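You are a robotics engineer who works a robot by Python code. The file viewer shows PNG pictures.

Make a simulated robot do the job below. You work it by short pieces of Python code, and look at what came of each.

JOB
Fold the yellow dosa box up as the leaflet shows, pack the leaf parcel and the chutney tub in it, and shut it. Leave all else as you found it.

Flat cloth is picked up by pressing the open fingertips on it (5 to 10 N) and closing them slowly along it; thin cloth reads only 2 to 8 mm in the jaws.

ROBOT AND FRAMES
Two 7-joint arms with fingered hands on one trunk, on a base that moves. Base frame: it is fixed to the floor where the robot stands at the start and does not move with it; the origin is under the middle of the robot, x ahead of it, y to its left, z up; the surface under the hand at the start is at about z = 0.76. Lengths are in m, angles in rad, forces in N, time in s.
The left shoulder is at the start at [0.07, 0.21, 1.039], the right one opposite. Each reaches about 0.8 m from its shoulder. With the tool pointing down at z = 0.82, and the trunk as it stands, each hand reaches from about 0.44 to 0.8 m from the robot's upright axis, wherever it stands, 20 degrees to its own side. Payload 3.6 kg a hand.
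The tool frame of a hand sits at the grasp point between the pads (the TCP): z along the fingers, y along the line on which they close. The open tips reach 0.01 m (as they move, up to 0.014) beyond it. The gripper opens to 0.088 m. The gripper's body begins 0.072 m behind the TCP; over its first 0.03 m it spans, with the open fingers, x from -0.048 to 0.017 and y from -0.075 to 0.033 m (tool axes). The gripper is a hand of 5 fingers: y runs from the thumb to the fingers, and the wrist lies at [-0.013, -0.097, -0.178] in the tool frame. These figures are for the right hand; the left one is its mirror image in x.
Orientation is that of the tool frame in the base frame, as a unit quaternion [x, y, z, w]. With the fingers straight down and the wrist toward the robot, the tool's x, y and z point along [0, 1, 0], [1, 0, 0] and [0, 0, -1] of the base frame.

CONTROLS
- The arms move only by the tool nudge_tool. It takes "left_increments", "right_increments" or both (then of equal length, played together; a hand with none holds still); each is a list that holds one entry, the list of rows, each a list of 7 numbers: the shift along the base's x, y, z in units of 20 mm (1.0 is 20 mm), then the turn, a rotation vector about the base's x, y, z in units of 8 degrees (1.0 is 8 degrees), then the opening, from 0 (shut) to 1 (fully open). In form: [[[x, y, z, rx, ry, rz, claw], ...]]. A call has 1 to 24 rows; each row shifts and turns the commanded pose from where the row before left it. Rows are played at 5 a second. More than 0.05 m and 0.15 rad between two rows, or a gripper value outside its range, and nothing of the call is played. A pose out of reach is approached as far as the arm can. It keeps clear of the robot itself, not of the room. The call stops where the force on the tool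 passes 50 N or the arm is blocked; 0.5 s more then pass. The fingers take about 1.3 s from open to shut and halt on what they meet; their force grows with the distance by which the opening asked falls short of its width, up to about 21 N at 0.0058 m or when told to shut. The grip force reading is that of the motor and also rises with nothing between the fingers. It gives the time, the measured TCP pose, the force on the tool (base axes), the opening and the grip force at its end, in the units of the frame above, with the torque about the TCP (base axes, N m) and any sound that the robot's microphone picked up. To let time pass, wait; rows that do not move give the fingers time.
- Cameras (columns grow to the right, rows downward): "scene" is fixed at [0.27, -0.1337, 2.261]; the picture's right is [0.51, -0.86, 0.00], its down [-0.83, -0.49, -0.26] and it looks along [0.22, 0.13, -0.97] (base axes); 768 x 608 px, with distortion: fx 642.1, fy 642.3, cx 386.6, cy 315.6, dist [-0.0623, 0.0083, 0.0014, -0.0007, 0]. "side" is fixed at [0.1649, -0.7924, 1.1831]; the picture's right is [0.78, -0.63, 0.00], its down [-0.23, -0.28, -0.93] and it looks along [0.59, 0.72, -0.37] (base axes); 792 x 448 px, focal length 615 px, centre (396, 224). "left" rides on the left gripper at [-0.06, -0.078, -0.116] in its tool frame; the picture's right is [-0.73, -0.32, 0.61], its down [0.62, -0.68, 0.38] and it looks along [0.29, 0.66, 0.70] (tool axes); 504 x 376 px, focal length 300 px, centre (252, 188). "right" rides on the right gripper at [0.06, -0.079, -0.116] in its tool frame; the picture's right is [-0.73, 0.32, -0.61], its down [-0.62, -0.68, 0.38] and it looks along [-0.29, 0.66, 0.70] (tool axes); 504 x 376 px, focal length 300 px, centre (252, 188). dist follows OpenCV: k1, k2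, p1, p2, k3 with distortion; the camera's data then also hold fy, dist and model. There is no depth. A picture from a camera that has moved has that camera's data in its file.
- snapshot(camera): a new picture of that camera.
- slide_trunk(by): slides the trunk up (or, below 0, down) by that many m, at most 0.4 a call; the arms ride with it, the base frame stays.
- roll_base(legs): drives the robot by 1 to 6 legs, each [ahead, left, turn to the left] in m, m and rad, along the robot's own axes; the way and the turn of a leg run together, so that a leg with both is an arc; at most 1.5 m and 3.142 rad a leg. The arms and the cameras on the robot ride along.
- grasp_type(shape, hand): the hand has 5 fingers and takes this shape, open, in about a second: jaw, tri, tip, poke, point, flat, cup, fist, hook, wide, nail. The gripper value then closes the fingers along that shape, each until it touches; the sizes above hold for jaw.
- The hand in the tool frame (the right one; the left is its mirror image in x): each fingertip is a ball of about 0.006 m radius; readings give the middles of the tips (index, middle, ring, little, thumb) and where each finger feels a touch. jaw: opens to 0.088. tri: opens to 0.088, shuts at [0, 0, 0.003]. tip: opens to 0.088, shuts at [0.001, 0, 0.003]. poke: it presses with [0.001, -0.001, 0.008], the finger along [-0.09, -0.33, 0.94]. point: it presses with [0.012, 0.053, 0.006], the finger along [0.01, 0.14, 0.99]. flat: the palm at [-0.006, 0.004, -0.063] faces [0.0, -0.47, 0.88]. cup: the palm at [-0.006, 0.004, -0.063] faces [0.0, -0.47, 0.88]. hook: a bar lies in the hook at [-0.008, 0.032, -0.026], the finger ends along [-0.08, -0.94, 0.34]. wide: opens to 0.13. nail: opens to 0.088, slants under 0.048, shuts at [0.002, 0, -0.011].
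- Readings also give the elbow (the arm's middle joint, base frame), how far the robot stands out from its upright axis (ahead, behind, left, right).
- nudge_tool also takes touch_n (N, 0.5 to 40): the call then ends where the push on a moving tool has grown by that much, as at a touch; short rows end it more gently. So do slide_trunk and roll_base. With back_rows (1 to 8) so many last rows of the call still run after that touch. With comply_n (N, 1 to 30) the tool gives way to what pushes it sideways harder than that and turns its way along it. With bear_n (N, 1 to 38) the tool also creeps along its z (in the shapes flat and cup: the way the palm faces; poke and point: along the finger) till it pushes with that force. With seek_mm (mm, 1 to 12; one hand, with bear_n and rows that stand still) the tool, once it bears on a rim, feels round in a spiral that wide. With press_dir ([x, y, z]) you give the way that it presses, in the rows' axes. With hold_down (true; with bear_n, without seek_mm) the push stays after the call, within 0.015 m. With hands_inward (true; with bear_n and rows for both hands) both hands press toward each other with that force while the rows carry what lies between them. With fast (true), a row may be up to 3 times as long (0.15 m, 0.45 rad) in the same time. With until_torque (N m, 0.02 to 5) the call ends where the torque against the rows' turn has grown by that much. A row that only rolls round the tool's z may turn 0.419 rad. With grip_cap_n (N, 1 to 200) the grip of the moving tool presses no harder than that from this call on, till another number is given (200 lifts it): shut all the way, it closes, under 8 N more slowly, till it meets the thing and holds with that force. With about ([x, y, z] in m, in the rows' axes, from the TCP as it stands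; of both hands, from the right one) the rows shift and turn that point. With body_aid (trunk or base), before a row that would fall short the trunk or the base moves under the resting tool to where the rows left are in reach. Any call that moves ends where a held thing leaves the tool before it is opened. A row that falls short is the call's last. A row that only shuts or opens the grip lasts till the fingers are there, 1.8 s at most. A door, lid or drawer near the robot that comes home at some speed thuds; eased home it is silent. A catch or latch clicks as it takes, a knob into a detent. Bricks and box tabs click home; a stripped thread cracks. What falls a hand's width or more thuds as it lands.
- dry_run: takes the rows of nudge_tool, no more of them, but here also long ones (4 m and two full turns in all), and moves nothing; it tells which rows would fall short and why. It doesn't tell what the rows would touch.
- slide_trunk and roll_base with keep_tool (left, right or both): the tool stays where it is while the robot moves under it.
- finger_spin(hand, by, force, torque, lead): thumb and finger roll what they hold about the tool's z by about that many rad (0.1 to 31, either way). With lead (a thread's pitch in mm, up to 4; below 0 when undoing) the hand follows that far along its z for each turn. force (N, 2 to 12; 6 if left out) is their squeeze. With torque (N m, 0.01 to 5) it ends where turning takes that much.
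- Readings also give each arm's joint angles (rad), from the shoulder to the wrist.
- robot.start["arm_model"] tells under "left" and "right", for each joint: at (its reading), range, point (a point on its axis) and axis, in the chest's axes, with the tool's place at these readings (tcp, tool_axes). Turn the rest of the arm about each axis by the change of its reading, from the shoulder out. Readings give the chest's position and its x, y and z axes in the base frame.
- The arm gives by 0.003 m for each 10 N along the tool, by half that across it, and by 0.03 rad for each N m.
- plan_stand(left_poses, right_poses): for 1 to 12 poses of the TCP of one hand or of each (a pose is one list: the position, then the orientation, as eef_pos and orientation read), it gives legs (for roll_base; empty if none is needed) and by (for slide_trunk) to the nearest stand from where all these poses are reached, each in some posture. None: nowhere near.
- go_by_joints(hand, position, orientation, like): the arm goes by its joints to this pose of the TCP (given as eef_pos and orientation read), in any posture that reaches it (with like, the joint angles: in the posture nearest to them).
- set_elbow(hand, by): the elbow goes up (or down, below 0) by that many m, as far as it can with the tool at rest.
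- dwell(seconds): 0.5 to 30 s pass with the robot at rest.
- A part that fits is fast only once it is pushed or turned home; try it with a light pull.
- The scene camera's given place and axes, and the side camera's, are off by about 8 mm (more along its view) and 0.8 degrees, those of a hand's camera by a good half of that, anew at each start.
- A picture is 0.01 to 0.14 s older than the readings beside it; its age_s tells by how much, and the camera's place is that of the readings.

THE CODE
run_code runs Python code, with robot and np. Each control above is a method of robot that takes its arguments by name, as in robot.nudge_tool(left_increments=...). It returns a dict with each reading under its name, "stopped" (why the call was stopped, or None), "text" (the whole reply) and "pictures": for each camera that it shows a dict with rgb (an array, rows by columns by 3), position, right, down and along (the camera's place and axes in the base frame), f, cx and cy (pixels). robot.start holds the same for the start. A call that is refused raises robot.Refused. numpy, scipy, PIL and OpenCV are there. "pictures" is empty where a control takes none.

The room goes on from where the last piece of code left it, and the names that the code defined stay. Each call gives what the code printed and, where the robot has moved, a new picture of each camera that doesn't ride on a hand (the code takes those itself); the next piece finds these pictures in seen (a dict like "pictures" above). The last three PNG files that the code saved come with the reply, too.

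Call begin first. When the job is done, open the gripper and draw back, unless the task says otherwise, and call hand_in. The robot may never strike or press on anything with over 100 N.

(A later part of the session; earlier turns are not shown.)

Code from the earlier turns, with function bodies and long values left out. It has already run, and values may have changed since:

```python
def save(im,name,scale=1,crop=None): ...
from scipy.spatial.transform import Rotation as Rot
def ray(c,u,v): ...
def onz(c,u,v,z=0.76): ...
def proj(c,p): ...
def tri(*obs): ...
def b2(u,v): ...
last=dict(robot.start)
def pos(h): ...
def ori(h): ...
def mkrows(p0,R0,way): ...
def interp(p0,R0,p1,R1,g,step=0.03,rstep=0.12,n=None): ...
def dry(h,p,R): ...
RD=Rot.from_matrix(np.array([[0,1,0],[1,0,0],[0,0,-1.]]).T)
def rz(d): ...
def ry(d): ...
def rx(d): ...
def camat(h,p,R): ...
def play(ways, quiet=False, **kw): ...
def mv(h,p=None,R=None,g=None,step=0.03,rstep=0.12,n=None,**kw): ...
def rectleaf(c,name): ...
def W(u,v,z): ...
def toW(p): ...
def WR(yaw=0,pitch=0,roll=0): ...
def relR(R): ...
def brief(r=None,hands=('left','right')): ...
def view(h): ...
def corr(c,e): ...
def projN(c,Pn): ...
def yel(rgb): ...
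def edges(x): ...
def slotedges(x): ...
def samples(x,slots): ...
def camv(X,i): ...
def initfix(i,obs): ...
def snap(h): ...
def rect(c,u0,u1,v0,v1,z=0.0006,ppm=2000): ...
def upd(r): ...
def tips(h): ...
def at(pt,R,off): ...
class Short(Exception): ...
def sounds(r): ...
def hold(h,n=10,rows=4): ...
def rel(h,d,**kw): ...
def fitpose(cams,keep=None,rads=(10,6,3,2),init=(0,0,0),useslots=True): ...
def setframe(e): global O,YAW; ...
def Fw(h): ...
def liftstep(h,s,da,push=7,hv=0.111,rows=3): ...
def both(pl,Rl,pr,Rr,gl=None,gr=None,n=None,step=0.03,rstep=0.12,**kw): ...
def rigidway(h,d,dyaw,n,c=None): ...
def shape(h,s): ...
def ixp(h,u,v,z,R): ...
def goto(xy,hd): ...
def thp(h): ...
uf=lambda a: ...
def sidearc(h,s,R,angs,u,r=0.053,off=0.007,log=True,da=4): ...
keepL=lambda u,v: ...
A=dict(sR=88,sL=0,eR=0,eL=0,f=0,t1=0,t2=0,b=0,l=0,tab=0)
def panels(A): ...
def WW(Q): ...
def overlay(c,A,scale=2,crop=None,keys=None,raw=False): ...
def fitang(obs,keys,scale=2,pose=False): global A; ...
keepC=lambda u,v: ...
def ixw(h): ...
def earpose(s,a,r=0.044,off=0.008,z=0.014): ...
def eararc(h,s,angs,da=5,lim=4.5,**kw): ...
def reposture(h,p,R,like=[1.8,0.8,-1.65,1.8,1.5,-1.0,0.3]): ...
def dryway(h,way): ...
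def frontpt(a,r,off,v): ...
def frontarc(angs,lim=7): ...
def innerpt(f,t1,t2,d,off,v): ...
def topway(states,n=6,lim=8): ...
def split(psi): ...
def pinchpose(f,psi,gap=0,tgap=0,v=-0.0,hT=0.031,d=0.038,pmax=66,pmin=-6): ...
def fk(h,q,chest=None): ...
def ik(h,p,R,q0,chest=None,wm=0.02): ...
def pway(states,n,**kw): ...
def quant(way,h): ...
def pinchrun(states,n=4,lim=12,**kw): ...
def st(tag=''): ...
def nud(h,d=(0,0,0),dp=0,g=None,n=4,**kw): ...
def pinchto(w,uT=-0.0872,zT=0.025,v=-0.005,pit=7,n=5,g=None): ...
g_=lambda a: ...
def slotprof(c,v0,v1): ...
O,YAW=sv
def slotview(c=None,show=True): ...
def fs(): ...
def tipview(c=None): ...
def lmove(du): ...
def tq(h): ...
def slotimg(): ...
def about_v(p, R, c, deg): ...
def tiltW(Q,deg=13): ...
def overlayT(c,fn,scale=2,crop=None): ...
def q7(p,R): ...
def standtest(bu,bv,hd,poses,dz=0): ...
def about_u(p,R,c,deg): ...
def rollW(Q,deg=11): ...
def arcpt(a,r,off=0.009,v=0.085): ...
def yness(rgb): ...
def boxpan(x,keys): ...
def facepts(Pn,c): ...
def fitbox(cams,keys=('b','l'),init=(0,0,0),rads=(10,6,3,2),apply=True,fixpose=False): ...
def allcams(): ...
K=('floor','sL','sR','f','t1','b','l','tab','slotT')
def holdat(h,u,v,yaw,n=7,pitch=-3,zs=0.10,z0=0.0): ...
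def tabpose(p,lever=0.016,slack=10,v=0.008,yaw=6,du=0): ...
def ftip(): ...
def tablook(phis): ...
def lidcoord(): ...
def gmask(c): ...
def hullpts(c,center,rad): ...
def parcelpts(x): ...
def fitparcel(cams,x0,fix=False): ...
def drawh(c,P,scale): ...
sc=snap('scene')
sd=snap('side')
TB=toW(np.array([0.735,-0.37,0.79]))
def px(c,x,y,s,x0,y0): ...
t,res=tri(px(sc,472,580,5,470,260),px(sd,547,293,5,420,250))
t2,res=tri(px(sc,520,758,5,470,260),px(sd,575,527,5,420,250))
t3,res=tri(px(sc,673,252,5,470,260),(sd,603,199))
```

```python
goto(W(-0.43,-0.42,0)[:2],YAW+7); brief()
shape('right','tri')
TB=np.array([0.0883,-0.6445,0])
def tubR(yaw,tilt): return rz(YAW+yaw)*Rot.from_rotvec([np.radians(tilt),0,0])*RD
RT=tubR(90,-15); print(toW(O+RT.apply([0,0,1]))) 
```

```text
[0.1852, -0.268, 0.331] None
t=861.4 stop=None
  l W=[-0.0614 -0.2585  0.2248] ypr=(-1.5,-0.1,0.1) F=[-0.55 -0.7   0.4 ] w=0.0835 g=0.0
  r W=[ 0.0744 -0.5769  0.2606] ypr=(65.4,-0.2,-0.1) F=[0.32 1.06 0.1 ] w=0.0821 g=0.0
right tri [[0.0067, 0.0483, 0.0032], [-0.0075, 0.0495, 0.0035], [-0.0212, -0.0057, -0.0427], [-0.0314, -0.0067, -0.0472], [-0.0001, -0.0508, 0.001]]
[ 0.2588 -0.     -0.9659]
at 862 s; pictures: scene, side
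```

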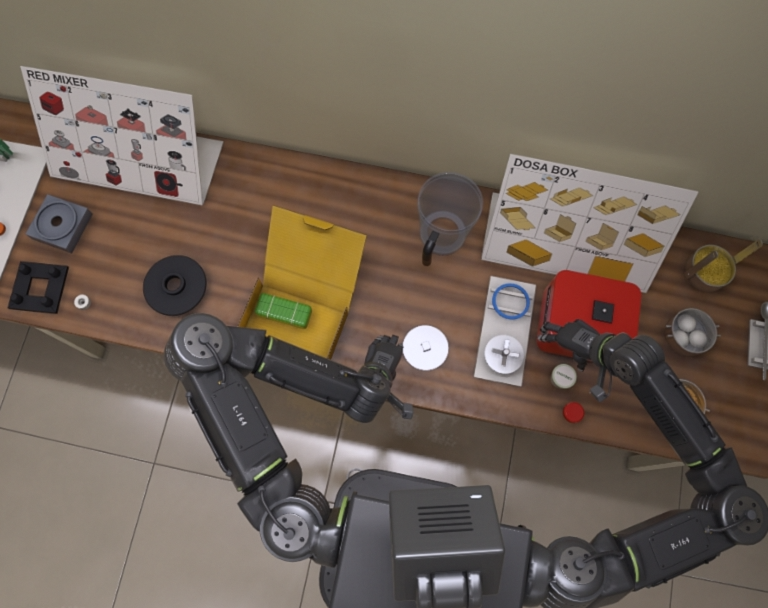

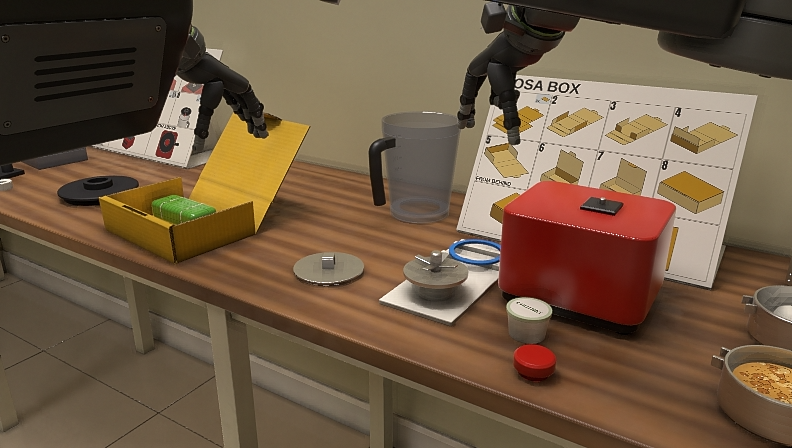

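```python
RT=tubR(90,-12); offT=np.array([-0.001,0.0,0.003])
pT=lambda z,du=0: at(W(TB[0]+du,TB[1],z),RT,offT)
dryway('right',[(pT(0.2,-0.02),RT,1),(pT(0.09,-0.005),RT,1),(pT(0.022),RT,1)])
mv('right',pT(0.2,-0.025),RT,g=0.95,quiet=True)
mv('right',pT(0.09,-0.008),RT,step=0.012)
def tubpts(u,v,z0=0,rt=0.0275,rb=0.0225,H=0.0355):
    a=np.linspace(0,2*np.pi,48); return WW(np.r_[np.c_[u+rt*np.cos(a),v+rt*np.sin(a),np.full(48,z0+H)],np.c_[u+rb*np.cos(a),v+rb*np.sin(a),np.full(48,z0)]])
cr=snap('right'); save(drawh(cr,tubpts(*TB[:2]),2),'a.png'); save(drawh(snap('side'),tubpts(*TB[:2]),4)[150*4:400*4,430*4:680*4],'b.png'); print(tips('right'))
```

```text
dry: every row is in reach
t=868.6 stop=None
  r W=[ 0.0781 -0.6445  0.0912] ypr=(90.1,0.0,-12.0) F=[-0.86  0.28 -0.4 ] w=0.0841 g=0.0
[[ 0.0707 -0.5968  0.0869]
 [ 0.0863 -0.5959  0.0891]
 [ 0.0889 -0.6509  0.1413]
 [ 0.0971 -0.6516  0.1484]
 [ 0.0789 -0.6934  0.0888]]
at 869 s; pictures: scene, side, a.png, b.png
```

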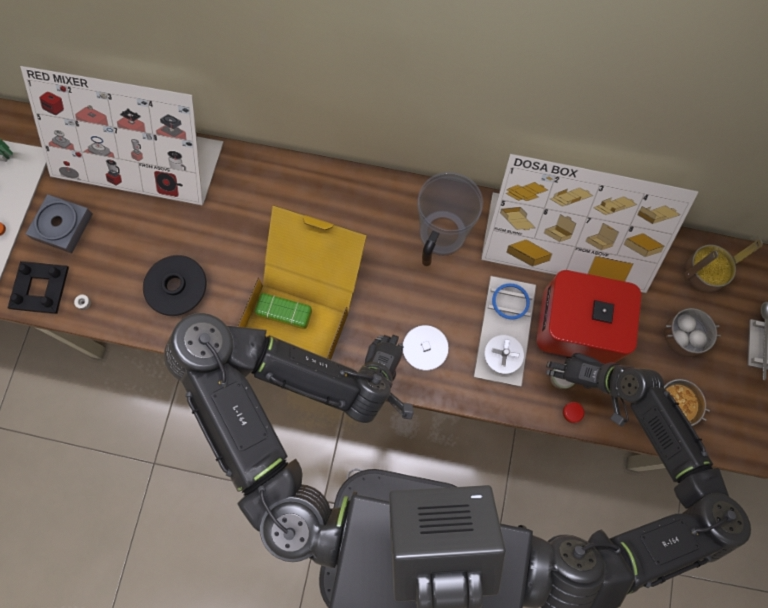

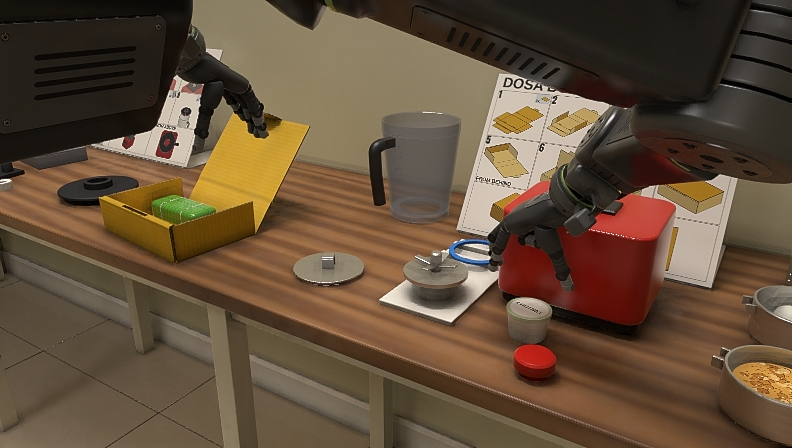

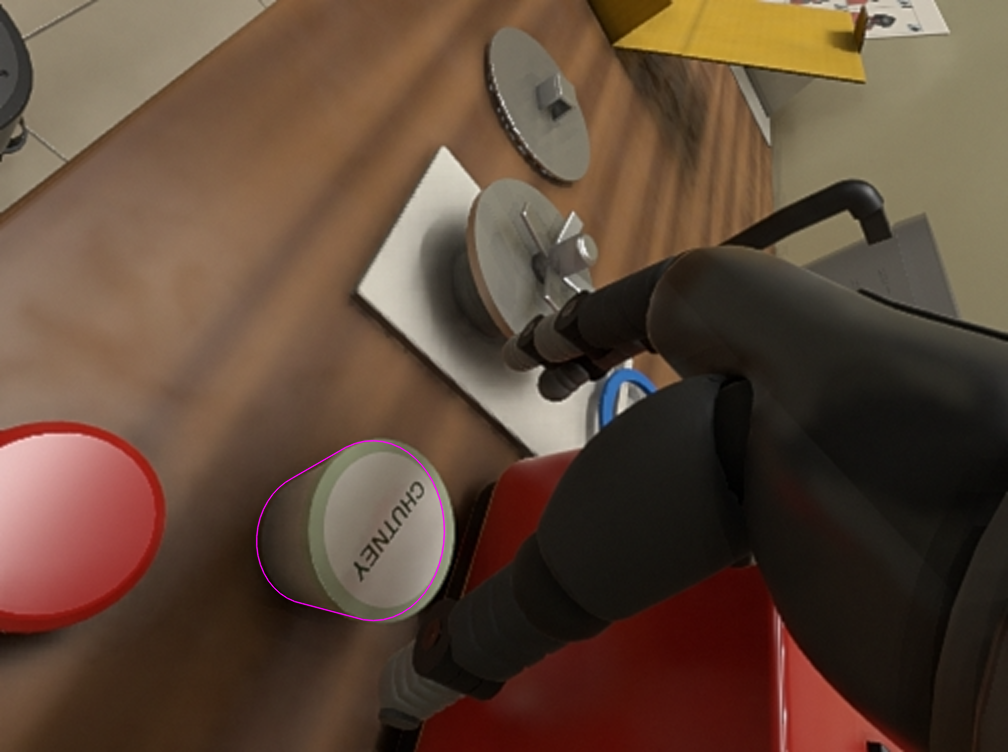

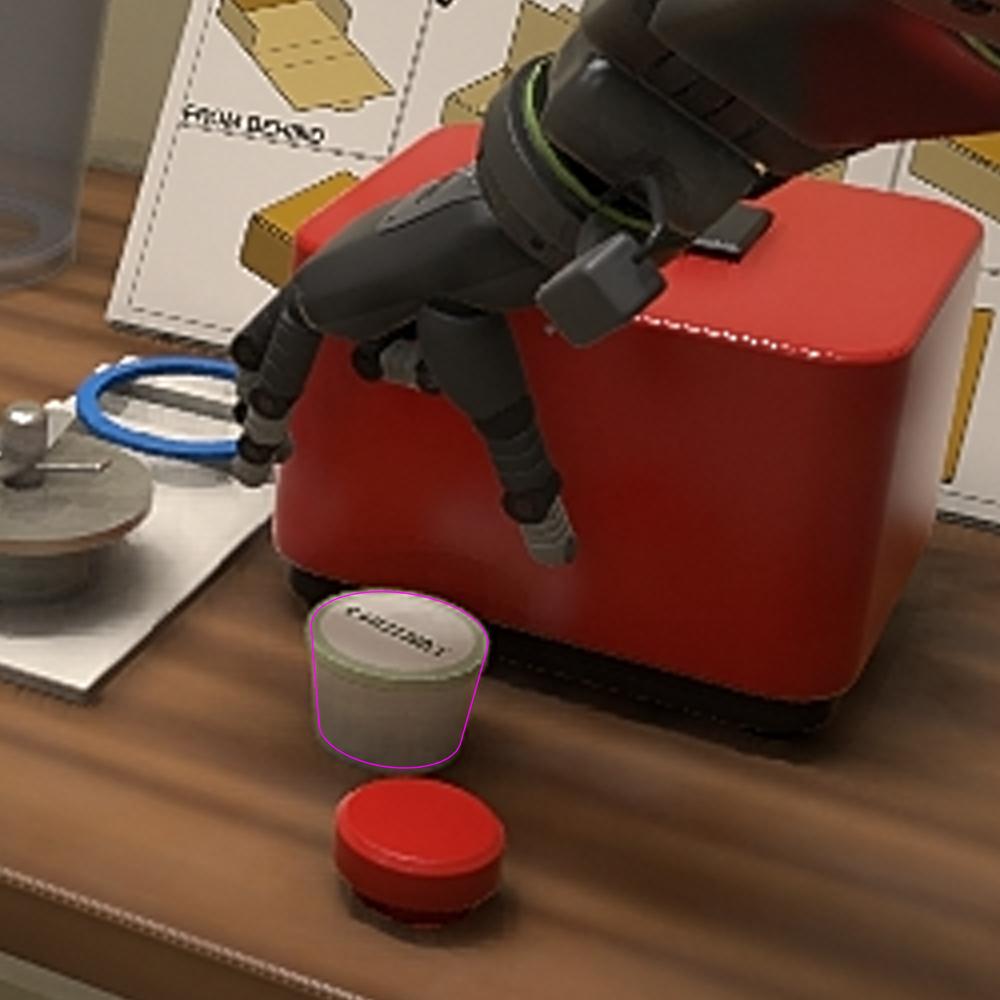

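```python
TB=np.array([0.0893,-0.6448,0])
mv('right',pT(0.055),RT,g=0.9,step=0.008,quiet=True)
r=mv('right',pT(0.022),RT,step=0.004,touch_n=5); print(tips('right'))
save(drawh(snap('right'),tubpts(*TB[:2],H=0.037),2),'a.png'); save(snap('side'),'b.png',4,(430,190,680,400))
```

```text
t=872.4 stop=None
  r W=[ 0.0878 -0.6449  0.0237] ypr=(90.1,0.0,-12.0) F=[-0.1   0.53  0.3 ] w=0.0808 g=0.1
[[ 0.0816 -0.6015  0.018 ]
 [ 0.096  -0.5982  0.0228]
 [ 0.0991 -0.651   0.0731]
 [ 0.1068 -0.652   0.0809]
 [ 0.0886 -0.6915  0.0203]]
at 872 s; pictures: scene, side, a.png, b.png
```

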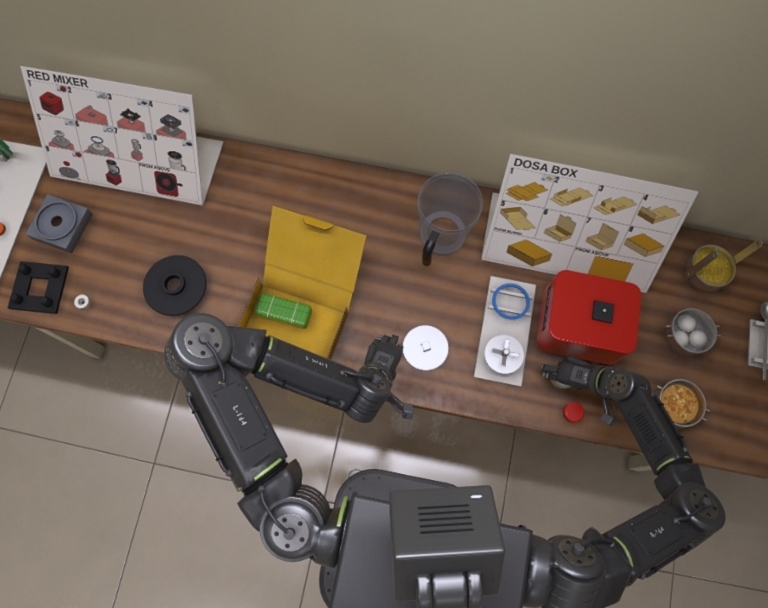

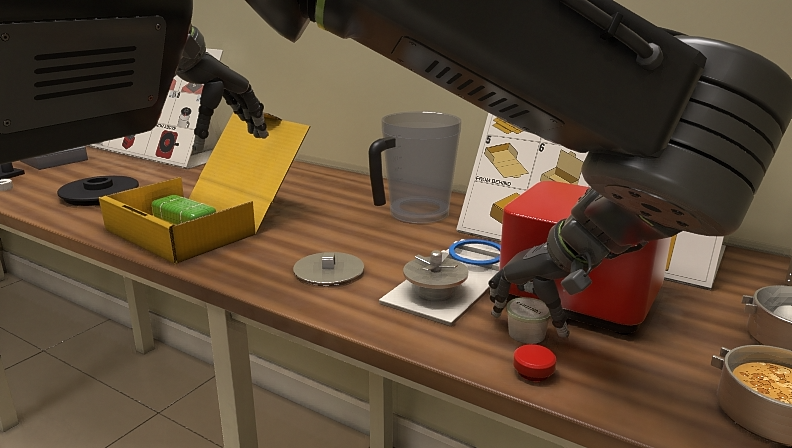

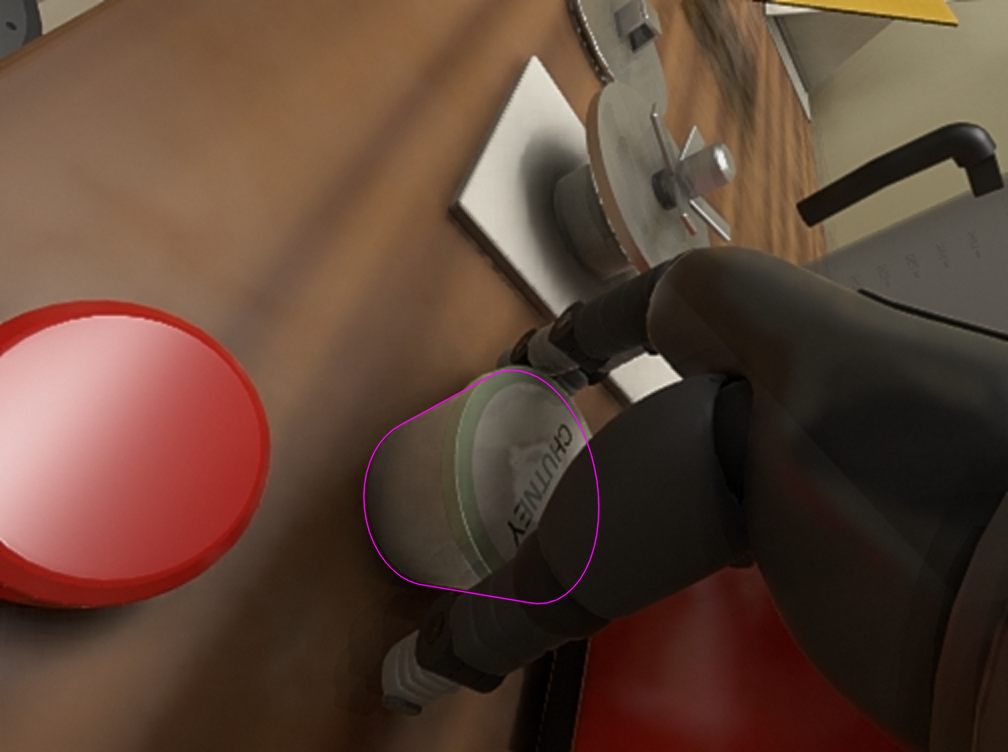

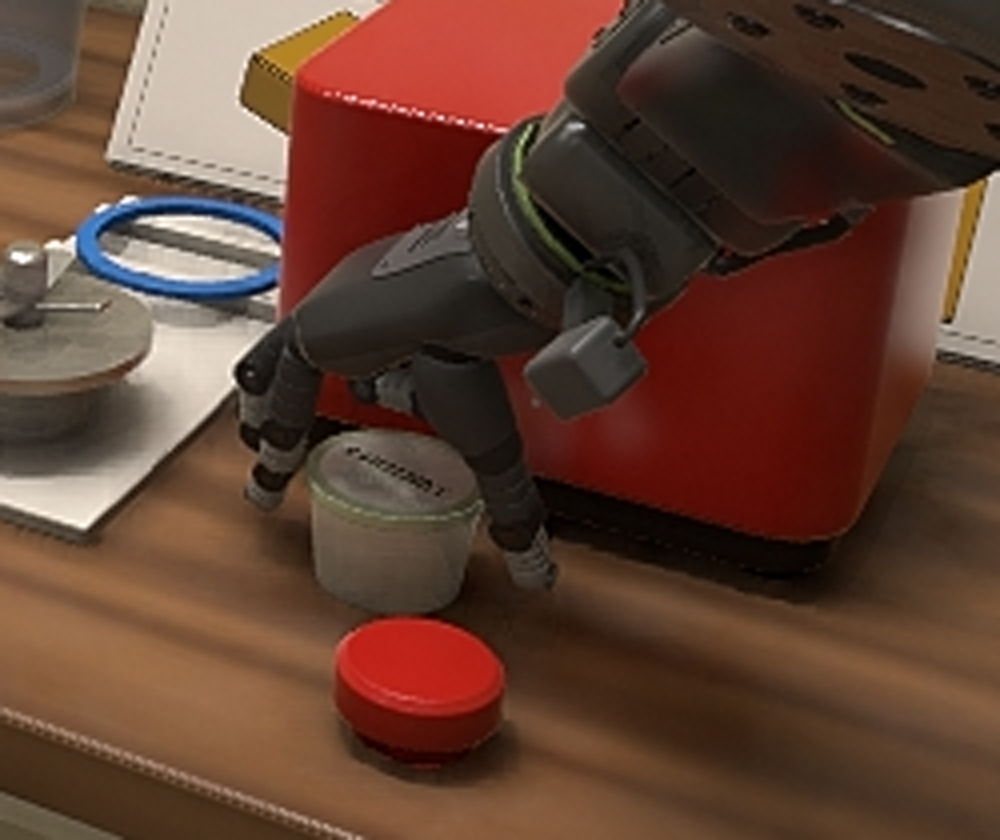

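```python
rel('right',(0.001,0,0.002),n=2,quiet=True)
mv('right',g=0.72,n=4,grip_cap_n=8); mv('right',g=0.6,n=4,grip_cap_n=8); mv('right',g=0.45,n=4,grip_cap_n=8)
save(snap('side'),'a.png',4,(430,190,680,400))
assert 0.04<last['right_grip_width']<0.068 and last['right_grip_force']>4
PG=(pos('right').copy(),ori('right'))
rel('right',(-0.003,0,0.03),step=0.005); mv('right',n=3)
save(snap('right'),'b.png',2); save(snap('side'),'c.png',4,(430,190,680,400))
```

```text
t=874.5 stop=None
  r W=[ 0.0877 -0.6443  0.0254] ypr=(90.1,0.0,-12.0) Fm=[-0.21  0.25  0.15] w=0.0639 g=0.1
t=875.9 stop=None
  r W=[ 0.0877 -0.6443  0.0254] ypr=(90.1,0.0,-12.0) Fm=[-0.11 -0.04  0.12] w=0.0527 g=0.1
t=877.5 stop=None
  r W=[ 0.0877 -0.6443  0.0253] ypr=(90.1,0.0,-12.0) Fm=[ 0.1   0.12 -0.19] w=0.0455 g=8.1 right_touch=[[0.0068, 0.0246, 0.0026], [-0.007, 0.0246, 0.003], None, None, [-0.0001, -0.0268, -0.0012]]
t=879.3 stop=None
  r W=[ 0.0865 -0.6442  0.0555] ypr=(90.1,0.0,-12.0) F=[-0.49  0.61 -0.9 ] w=0.0455 g=8.2 right_touch=[[0.0056, 0.0246, 0.0032], [-0.0069, 0.0247, 0.0036], None, None, [-0.0004, -0.0262, -0.0008]]
t=880.0 stop=None
  r W=[ 0.0866 -0.6441  0.0555] ypr=(90.1,0.0,-12.0) Fm=[-0.1  -0.32 -0.58] w=0.0455 g=8.2 right_touch=[[0.007, 0.0246, 0.0036], [-0.0069, 0.0256, 0.0024], None, None, [-0.0005, -0.0265, -0.001]]
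at 880 s; pictures: scene, side, a.png, b.png, c.png
```

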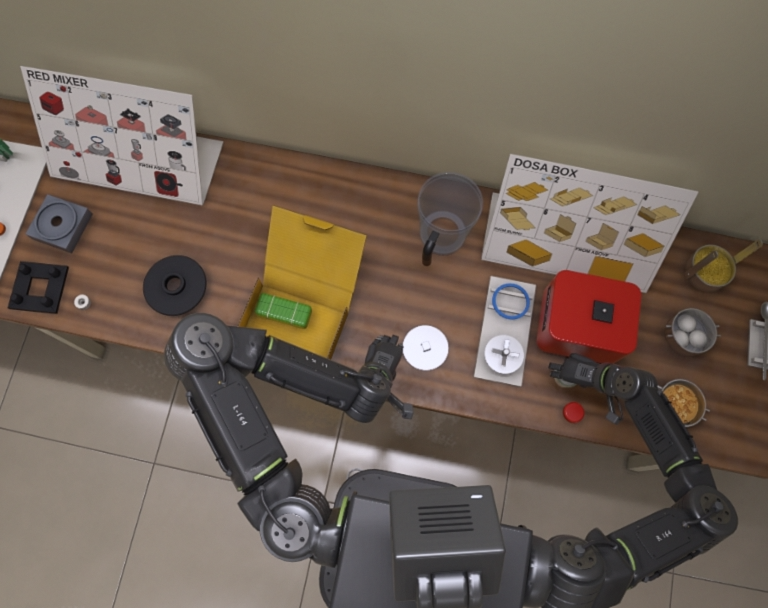

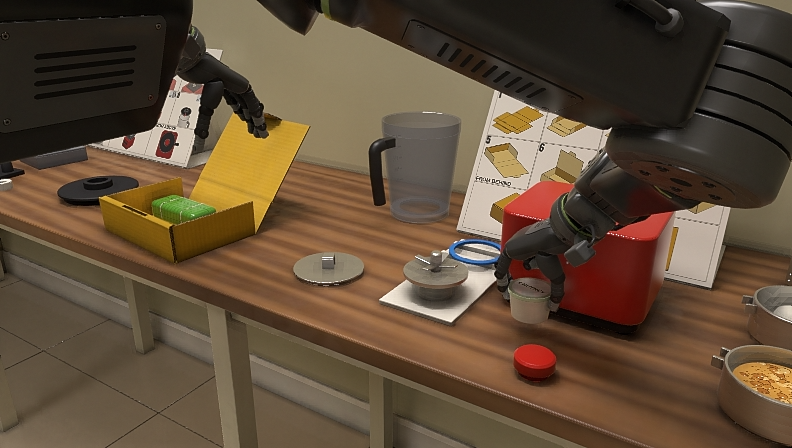

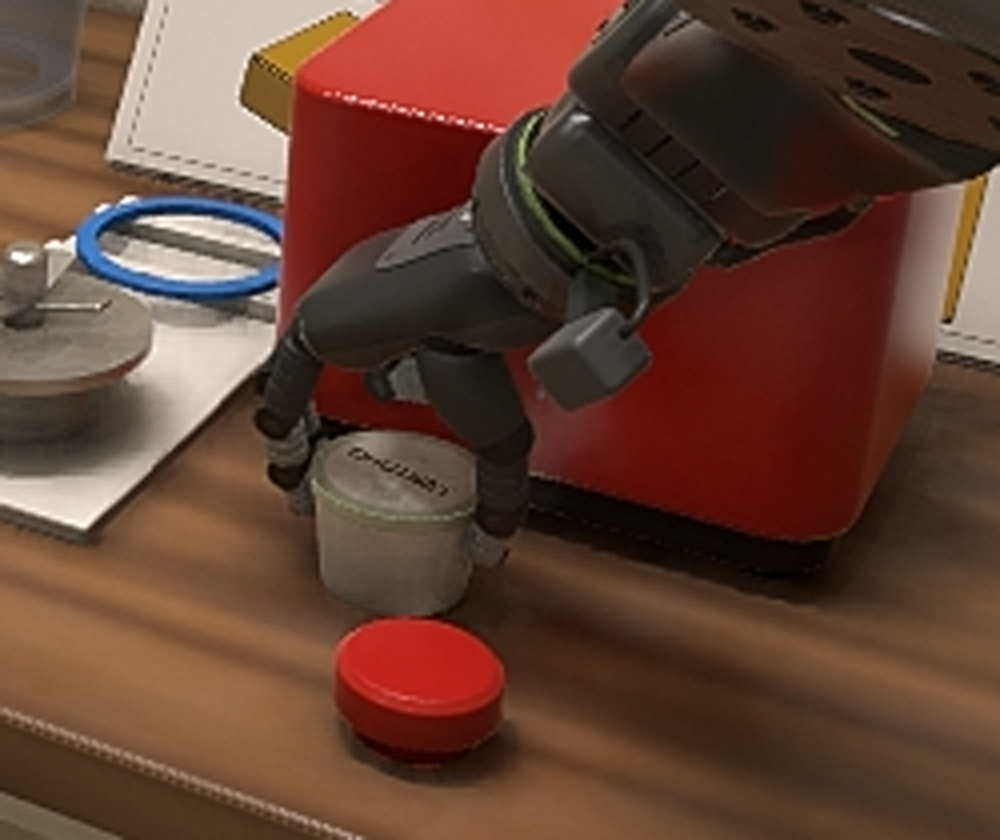

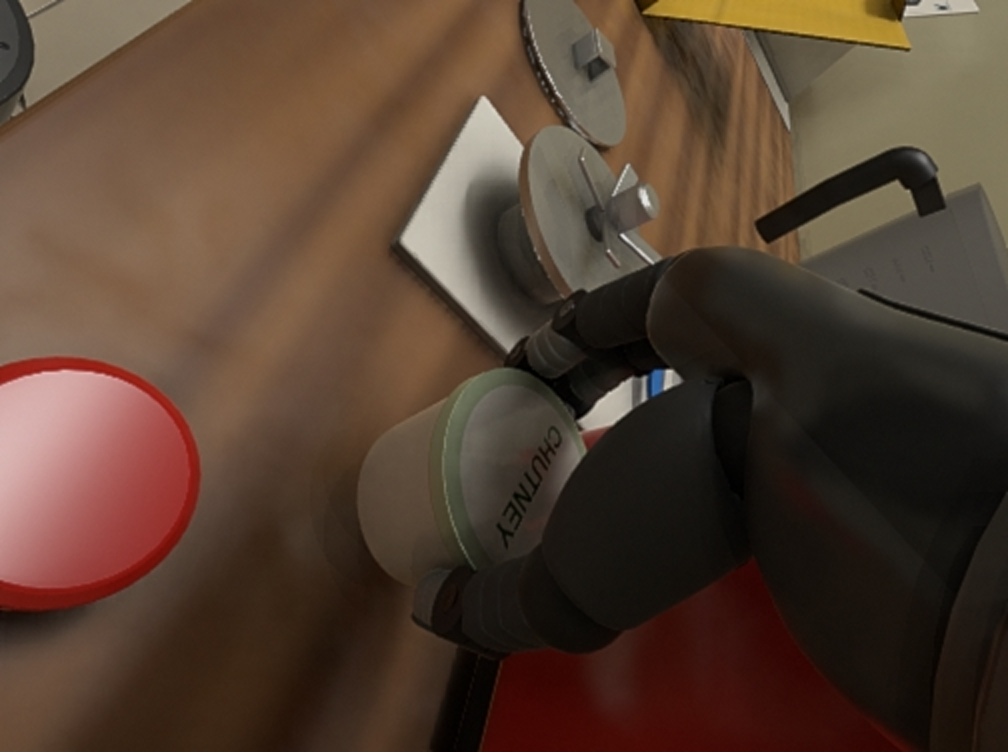

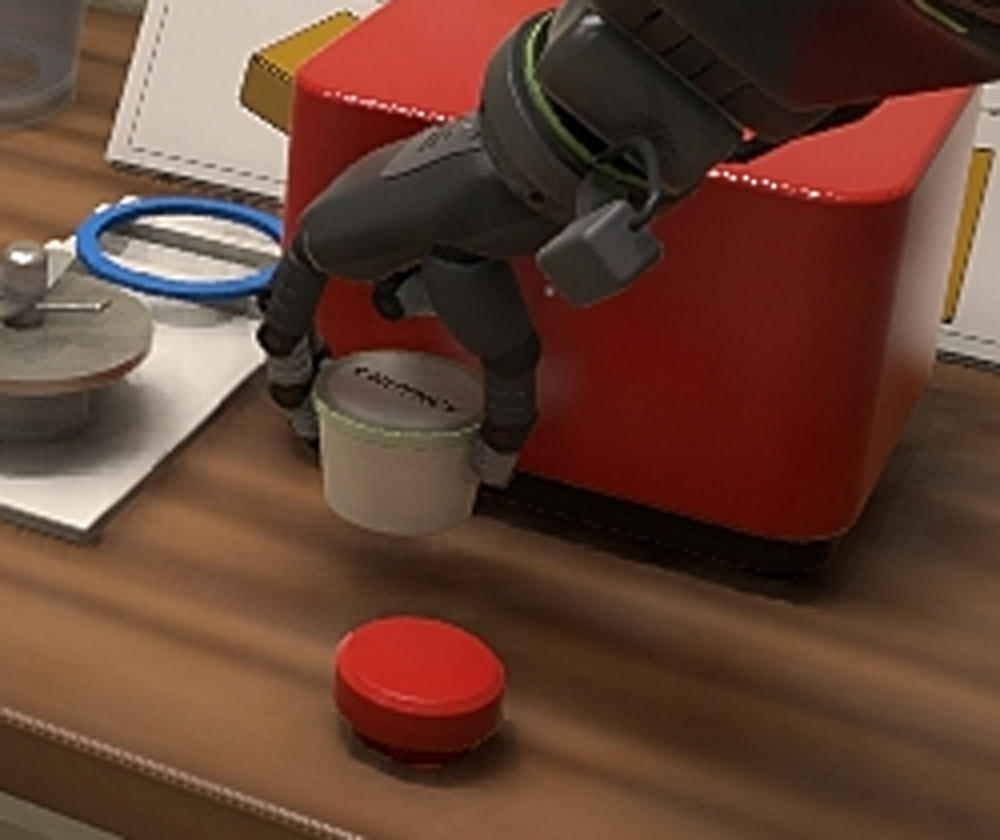

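```python
rel('right',(-0.03,0,0.14),step=0.012,quiet=True)
mv('right',W(0.0,-0.62,0.20),tubR(35,-12),step=0.012,rstep=0.06)
print(last['right_joint angles'])
goto(W(-0.49,0.04,0)[:2],YAW+2); brief()
save(snap('right'),'a.png',2)
```

```text
t=887.0 stop=None
  r W=[-0.0004 -0.6198  0.1987] ypr=(35.0,-0.4,-12.1) F=[-0.23  0.86 -1.  ] w=0.0454 g=8.4 right_touch=[[0.0049, 0.0245, 0.0029], [-0.0058, 0.0244, 0.0036], None, None, [-0.0005, -0.0266, 0.0004]]
[0.871, 1.375, -1.25, 2.447, 0.623, -1.044, 0.717]
[0.0316, 0.1846, 0.234] None
t=890.5 stop=None
  l W=[-0.1056  0.1804  0.2243] ypr=(-6.8,-0.0,-0.2) F=[ 0.51 -0.   -1.  ] w=0.0835 g=0.0
  r W=[-0.0783 -0.1845  0.1988] ypr=(29.5,0.0,-12.0) F=[ 0.14  0.69 -0.3 ] w=0.0454 g=8.1 right_touch=[[0.0059, 0.0251, 0.003], [-0.0064, 0.0251, 0.0029], None, None, [-0.0007, -0.0266, 0.0]]
at 890 s; pictures: scene, side, a.png
```

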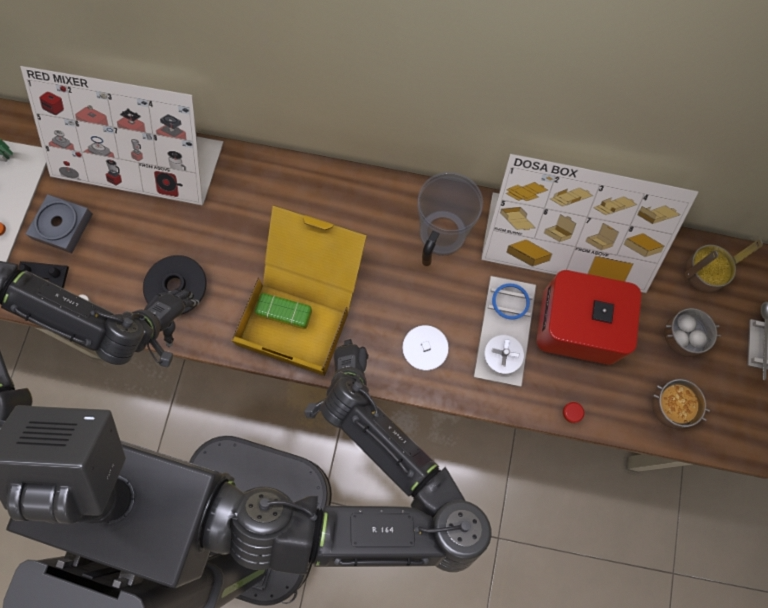

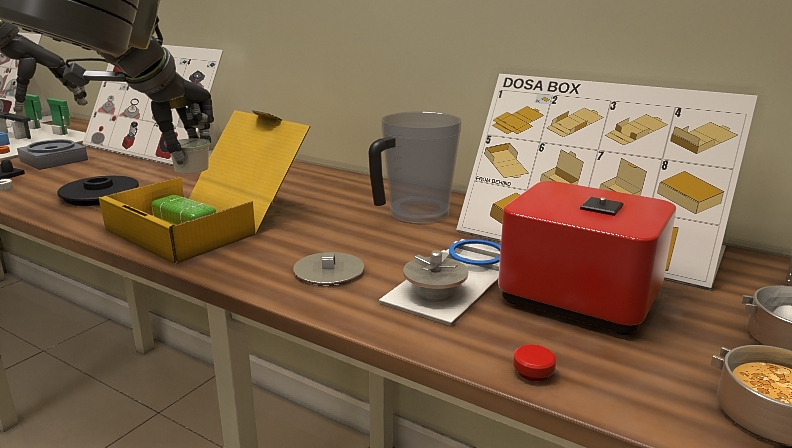

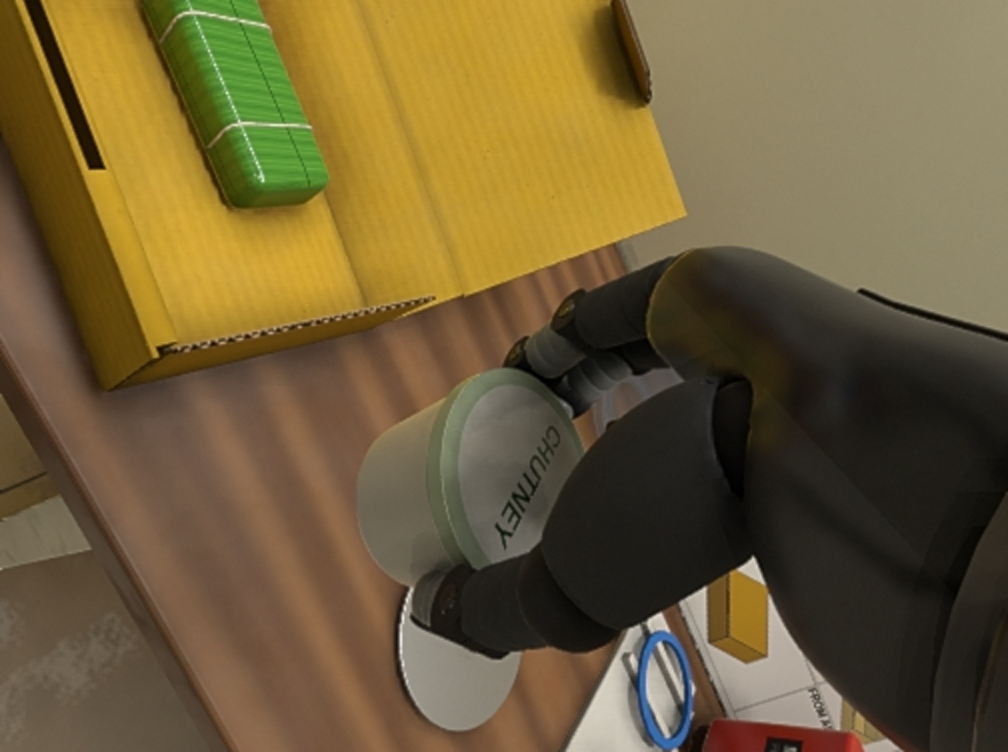

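```python
cs=allcams(); fitbox(cs,('b','l','sL','sR'),rads=(6,3,2))
PX=fitparcel([cs[3]],[0.034,0.036,0,0.131,0.055,0.036,0.011],fix=True)
RT=tubR(15,-12); tz=toW(PG[0])[2]
pB=lambda z: at(W(0.012,-0.068,z-0.003),RT,offT)
dryway('right',[(pB(0.13),RT,.5),(pB(0.025),RT,.5)])
mv('right',pB(0.15),RT,step=0.015,rstep=0.06,quiet=True)
mv('right',pB(0.105),RT,step=0.01)
cr=snap('right'); im=overlay(cr,A,keys=K); save(im,'a.png'); save(drawh(cr,tubpts(0.012,-0.068,0.002),2),'b.png')
```

```text
fitbox [ 0.6  1.8 -0.6] {'b': np.float64(48.8), 'l': np.float64(1.3), 'sL': np.float64(91.1), 'sR': np.float64(88.2)} [70, 101, 161, 154] 0.46
frame [0.5208 0.2428 0.76  ] 10.989892491362268
[0.0341 0.0365 3.5251 0.131  0.055  0.036  0.011 ] 0.63
  dry: every row is in reach
t=895.4 stop=None
  r W=[ 0.0109 -0.0664  0.1065] ypr=(15.3,-0.1,-11.8) F=[-0.33 -0.65 -1.1 ] w=0.0448 g=8.4 right_touch=[[0.007, 0.0248, 0.0034], [-0.0071, 0.0246, 0.0029], None, None, [-0.0001, -0.0264, 0.0009]]
at 895 s; pictures: scene, side, a.png, b.png
```

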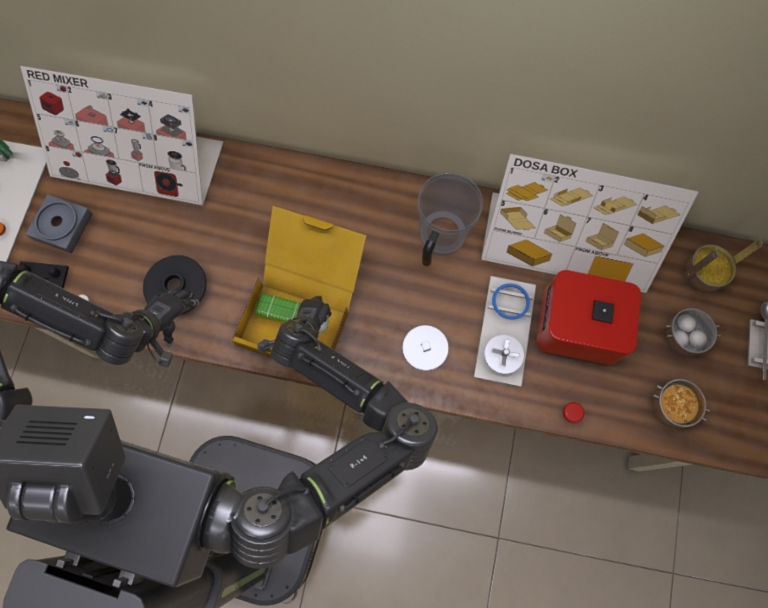

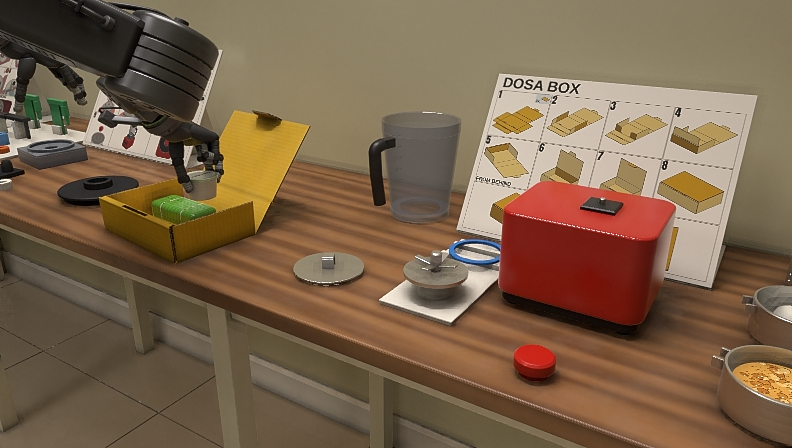

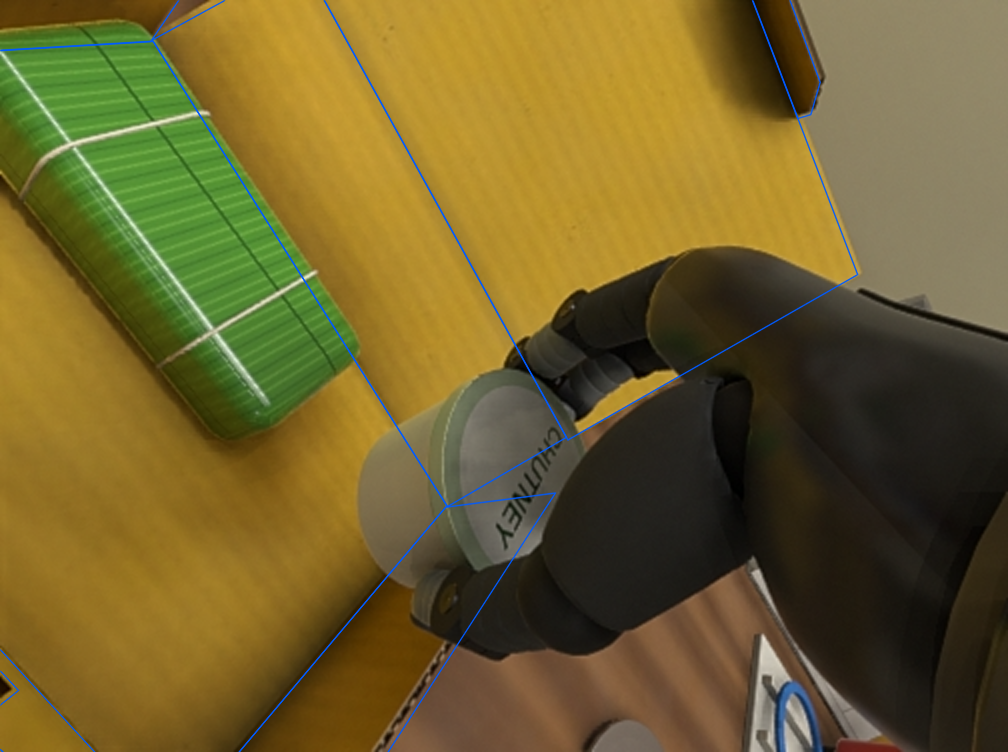

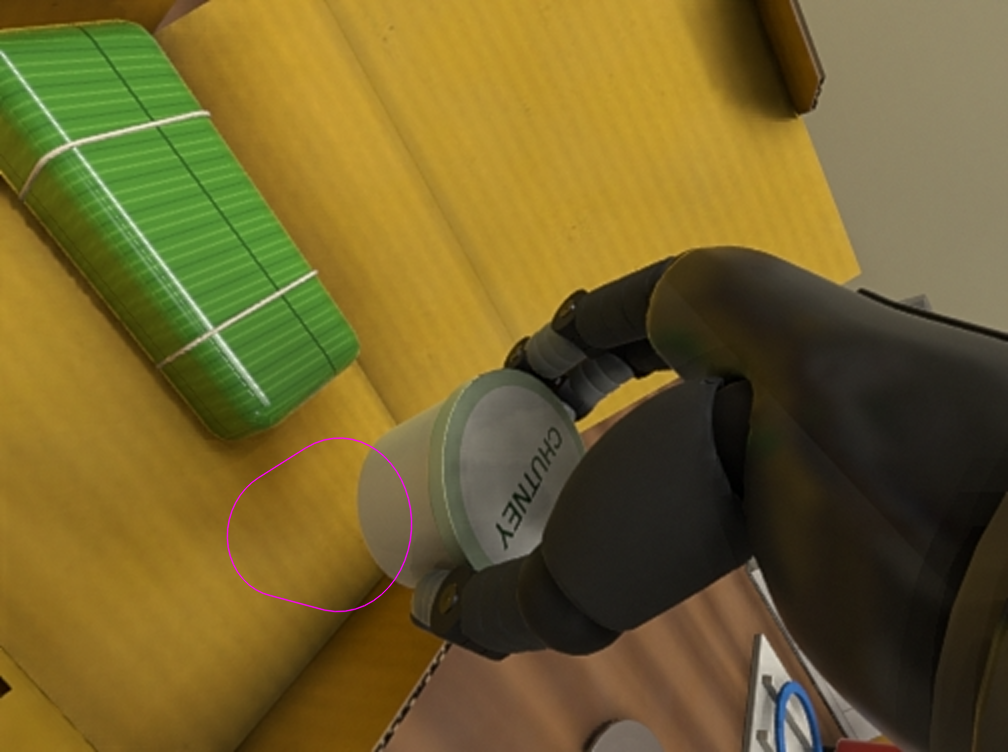

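```python
r=mv('right',pB(0.04),RT,step=0.005,touch_n=4)
if not r['stopped']:
    r=mv('right',pB(0.024),RT,step=0.002,touch_n=3); mv('right',n=4)
print(tz)
save(snap('right'),'a.png',2); save(snap('side'),'b.png',4,(90,120,320,280))
```

```text
t=898.7 stop=None
  r W=[ 0.011  -0.0664  0.0381] ypr=(14.7,-0.0,-12.2) F=[-0.47 -0.32 -1.1 ] w=0.0448 g=8.2 right_touch=[[0.006, 0.025, 0.0029], [-0.006, 0.0241, 0.0034], None, None, [0.0005, -0.0257, 0.0014]]
t=900.9 stop=stopped in row 8 (right hand): the force on the tool changed by as much as was asked; the commanded pose now lies on the row's line, as far along as the tool got
  r W=[ 0.0109 -0.067   0.0286] ypr=(14.7,0.1,-12.2) F=[-0.16  0.23  0.3 ] w=0.0448 g=8.5 right_touch=[[0.006, 0.0247, 0.0034], [-0.0048, 0.0241, 0.0037], None, None, [-0.0014, -0.0265, 0.0006]]
t=901.7 stop=None
  r W=[ 0.0109 -0.0671  0.0286] ypr=(14.7,0.1,-12.2) Fm=[ 0.01 -0.12 -0.13] w=0.0448 g=8.0 right_touch=[[0.0066, 0.0236, 0.0025], [-0.0056, 0.0242, 0.0032], None, None, [-0.0006, -0.0257, 0.0001]]
0.02529999999999999
at 902 s; pictures: scene, side, a.png, b.png
```

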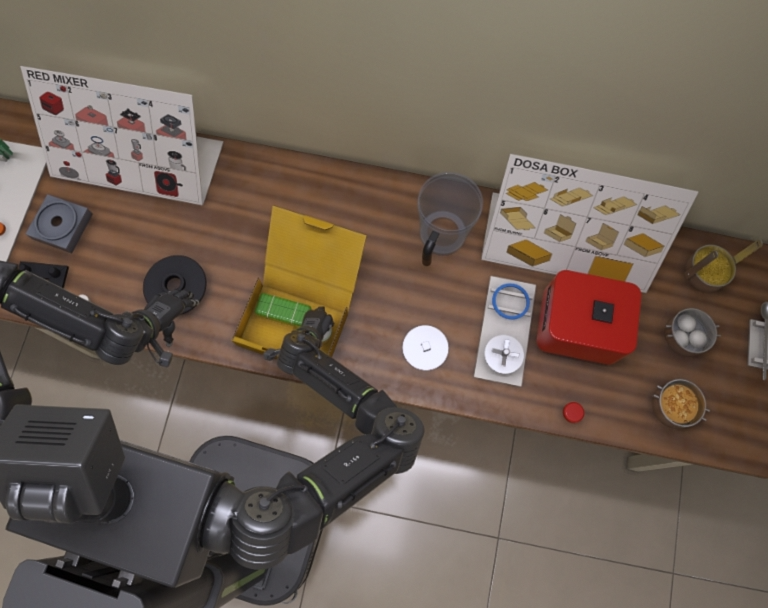

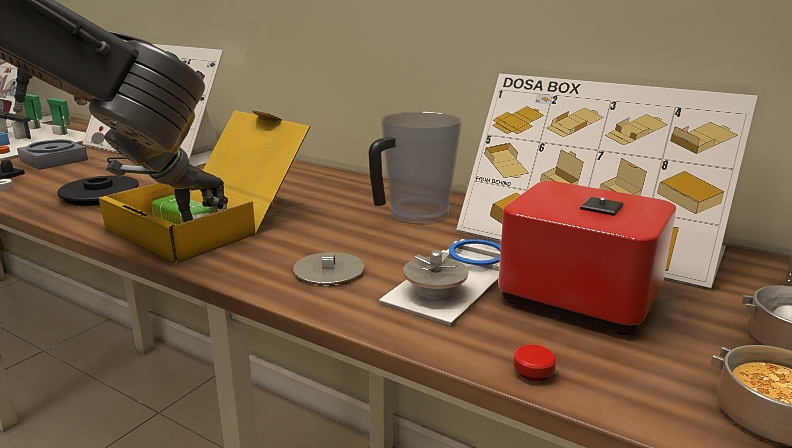

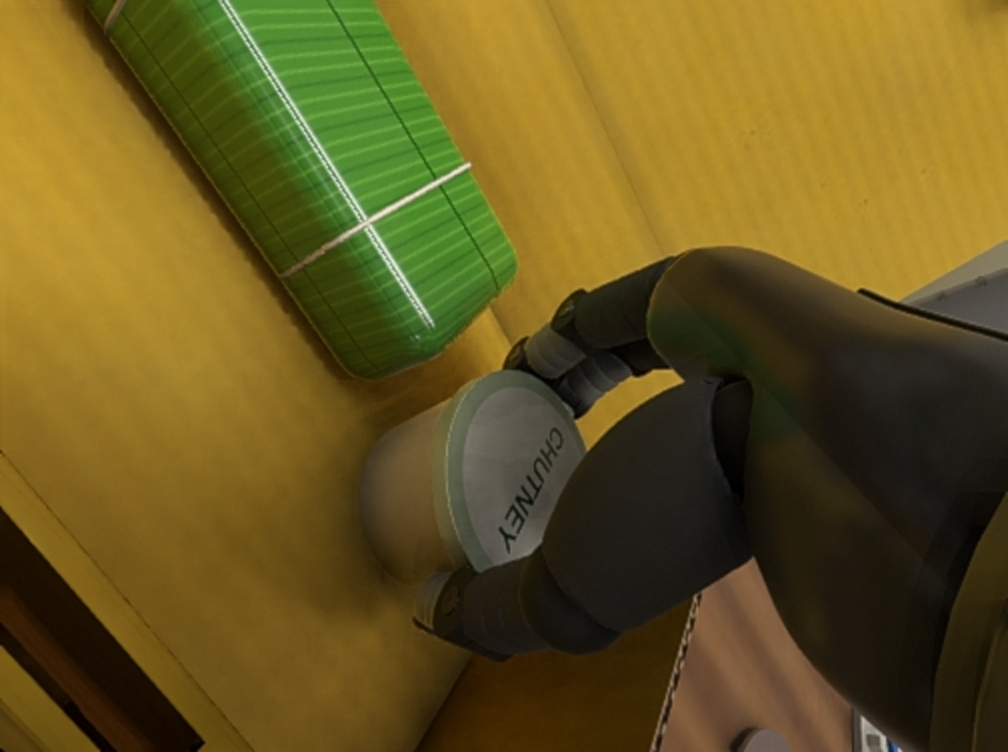

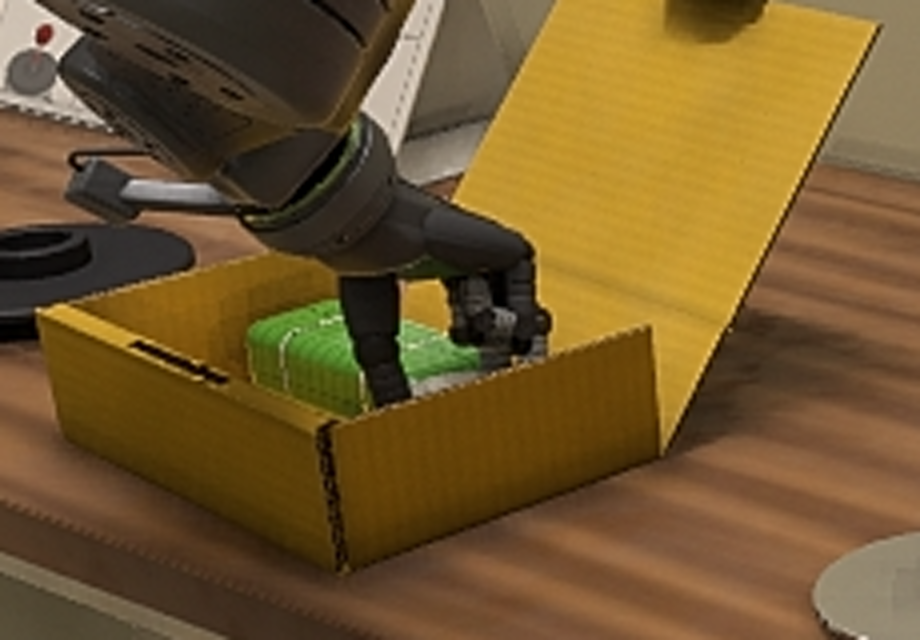

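```python
mv('right',g=0.62,n=3,quiet=True); mv('right',g=0.78,n=3,grip_cap_n=200)
rel('right',(0,0,0.03),step=0.006,quiet=True); rel('right',(0,0,0.09),step=0.015,quiet=True)
save(snap('right'),'a.png',2)
mv('right',W(-0.06,-0.2,0.2),WR(30,0),quiet=True)
cs=allcams(); fitbox(cs,('b','l','sL','sR'),rads=(6,3,2))
save(cs[3],'b.png',4,(190,180,400,380)); save(overlay(cs[1],A,keys=K),'c.png')
```

```text
t=904.5 stop=None
  r W=[ 0.0109 -0.0671  0.0286] ypr=(14.7,-0.0,-12.2) Fm=[ 0.23  0.15 -0.07] w=0.0693 g=0.1
fitbox [ 0.2  0.1 -0. ] {'b': np.float64(50.2), 'l': np.float64(-1.0), 'sL': np.float64(90.8), 'sR': np.float64(82.5)} [71, 116, 142, 155] 0.46
frame [0.521  0.2429 0.76  ] 10.98114969769654
at 910 s; pictures: scene, side, a.png, b.png, c.png
```

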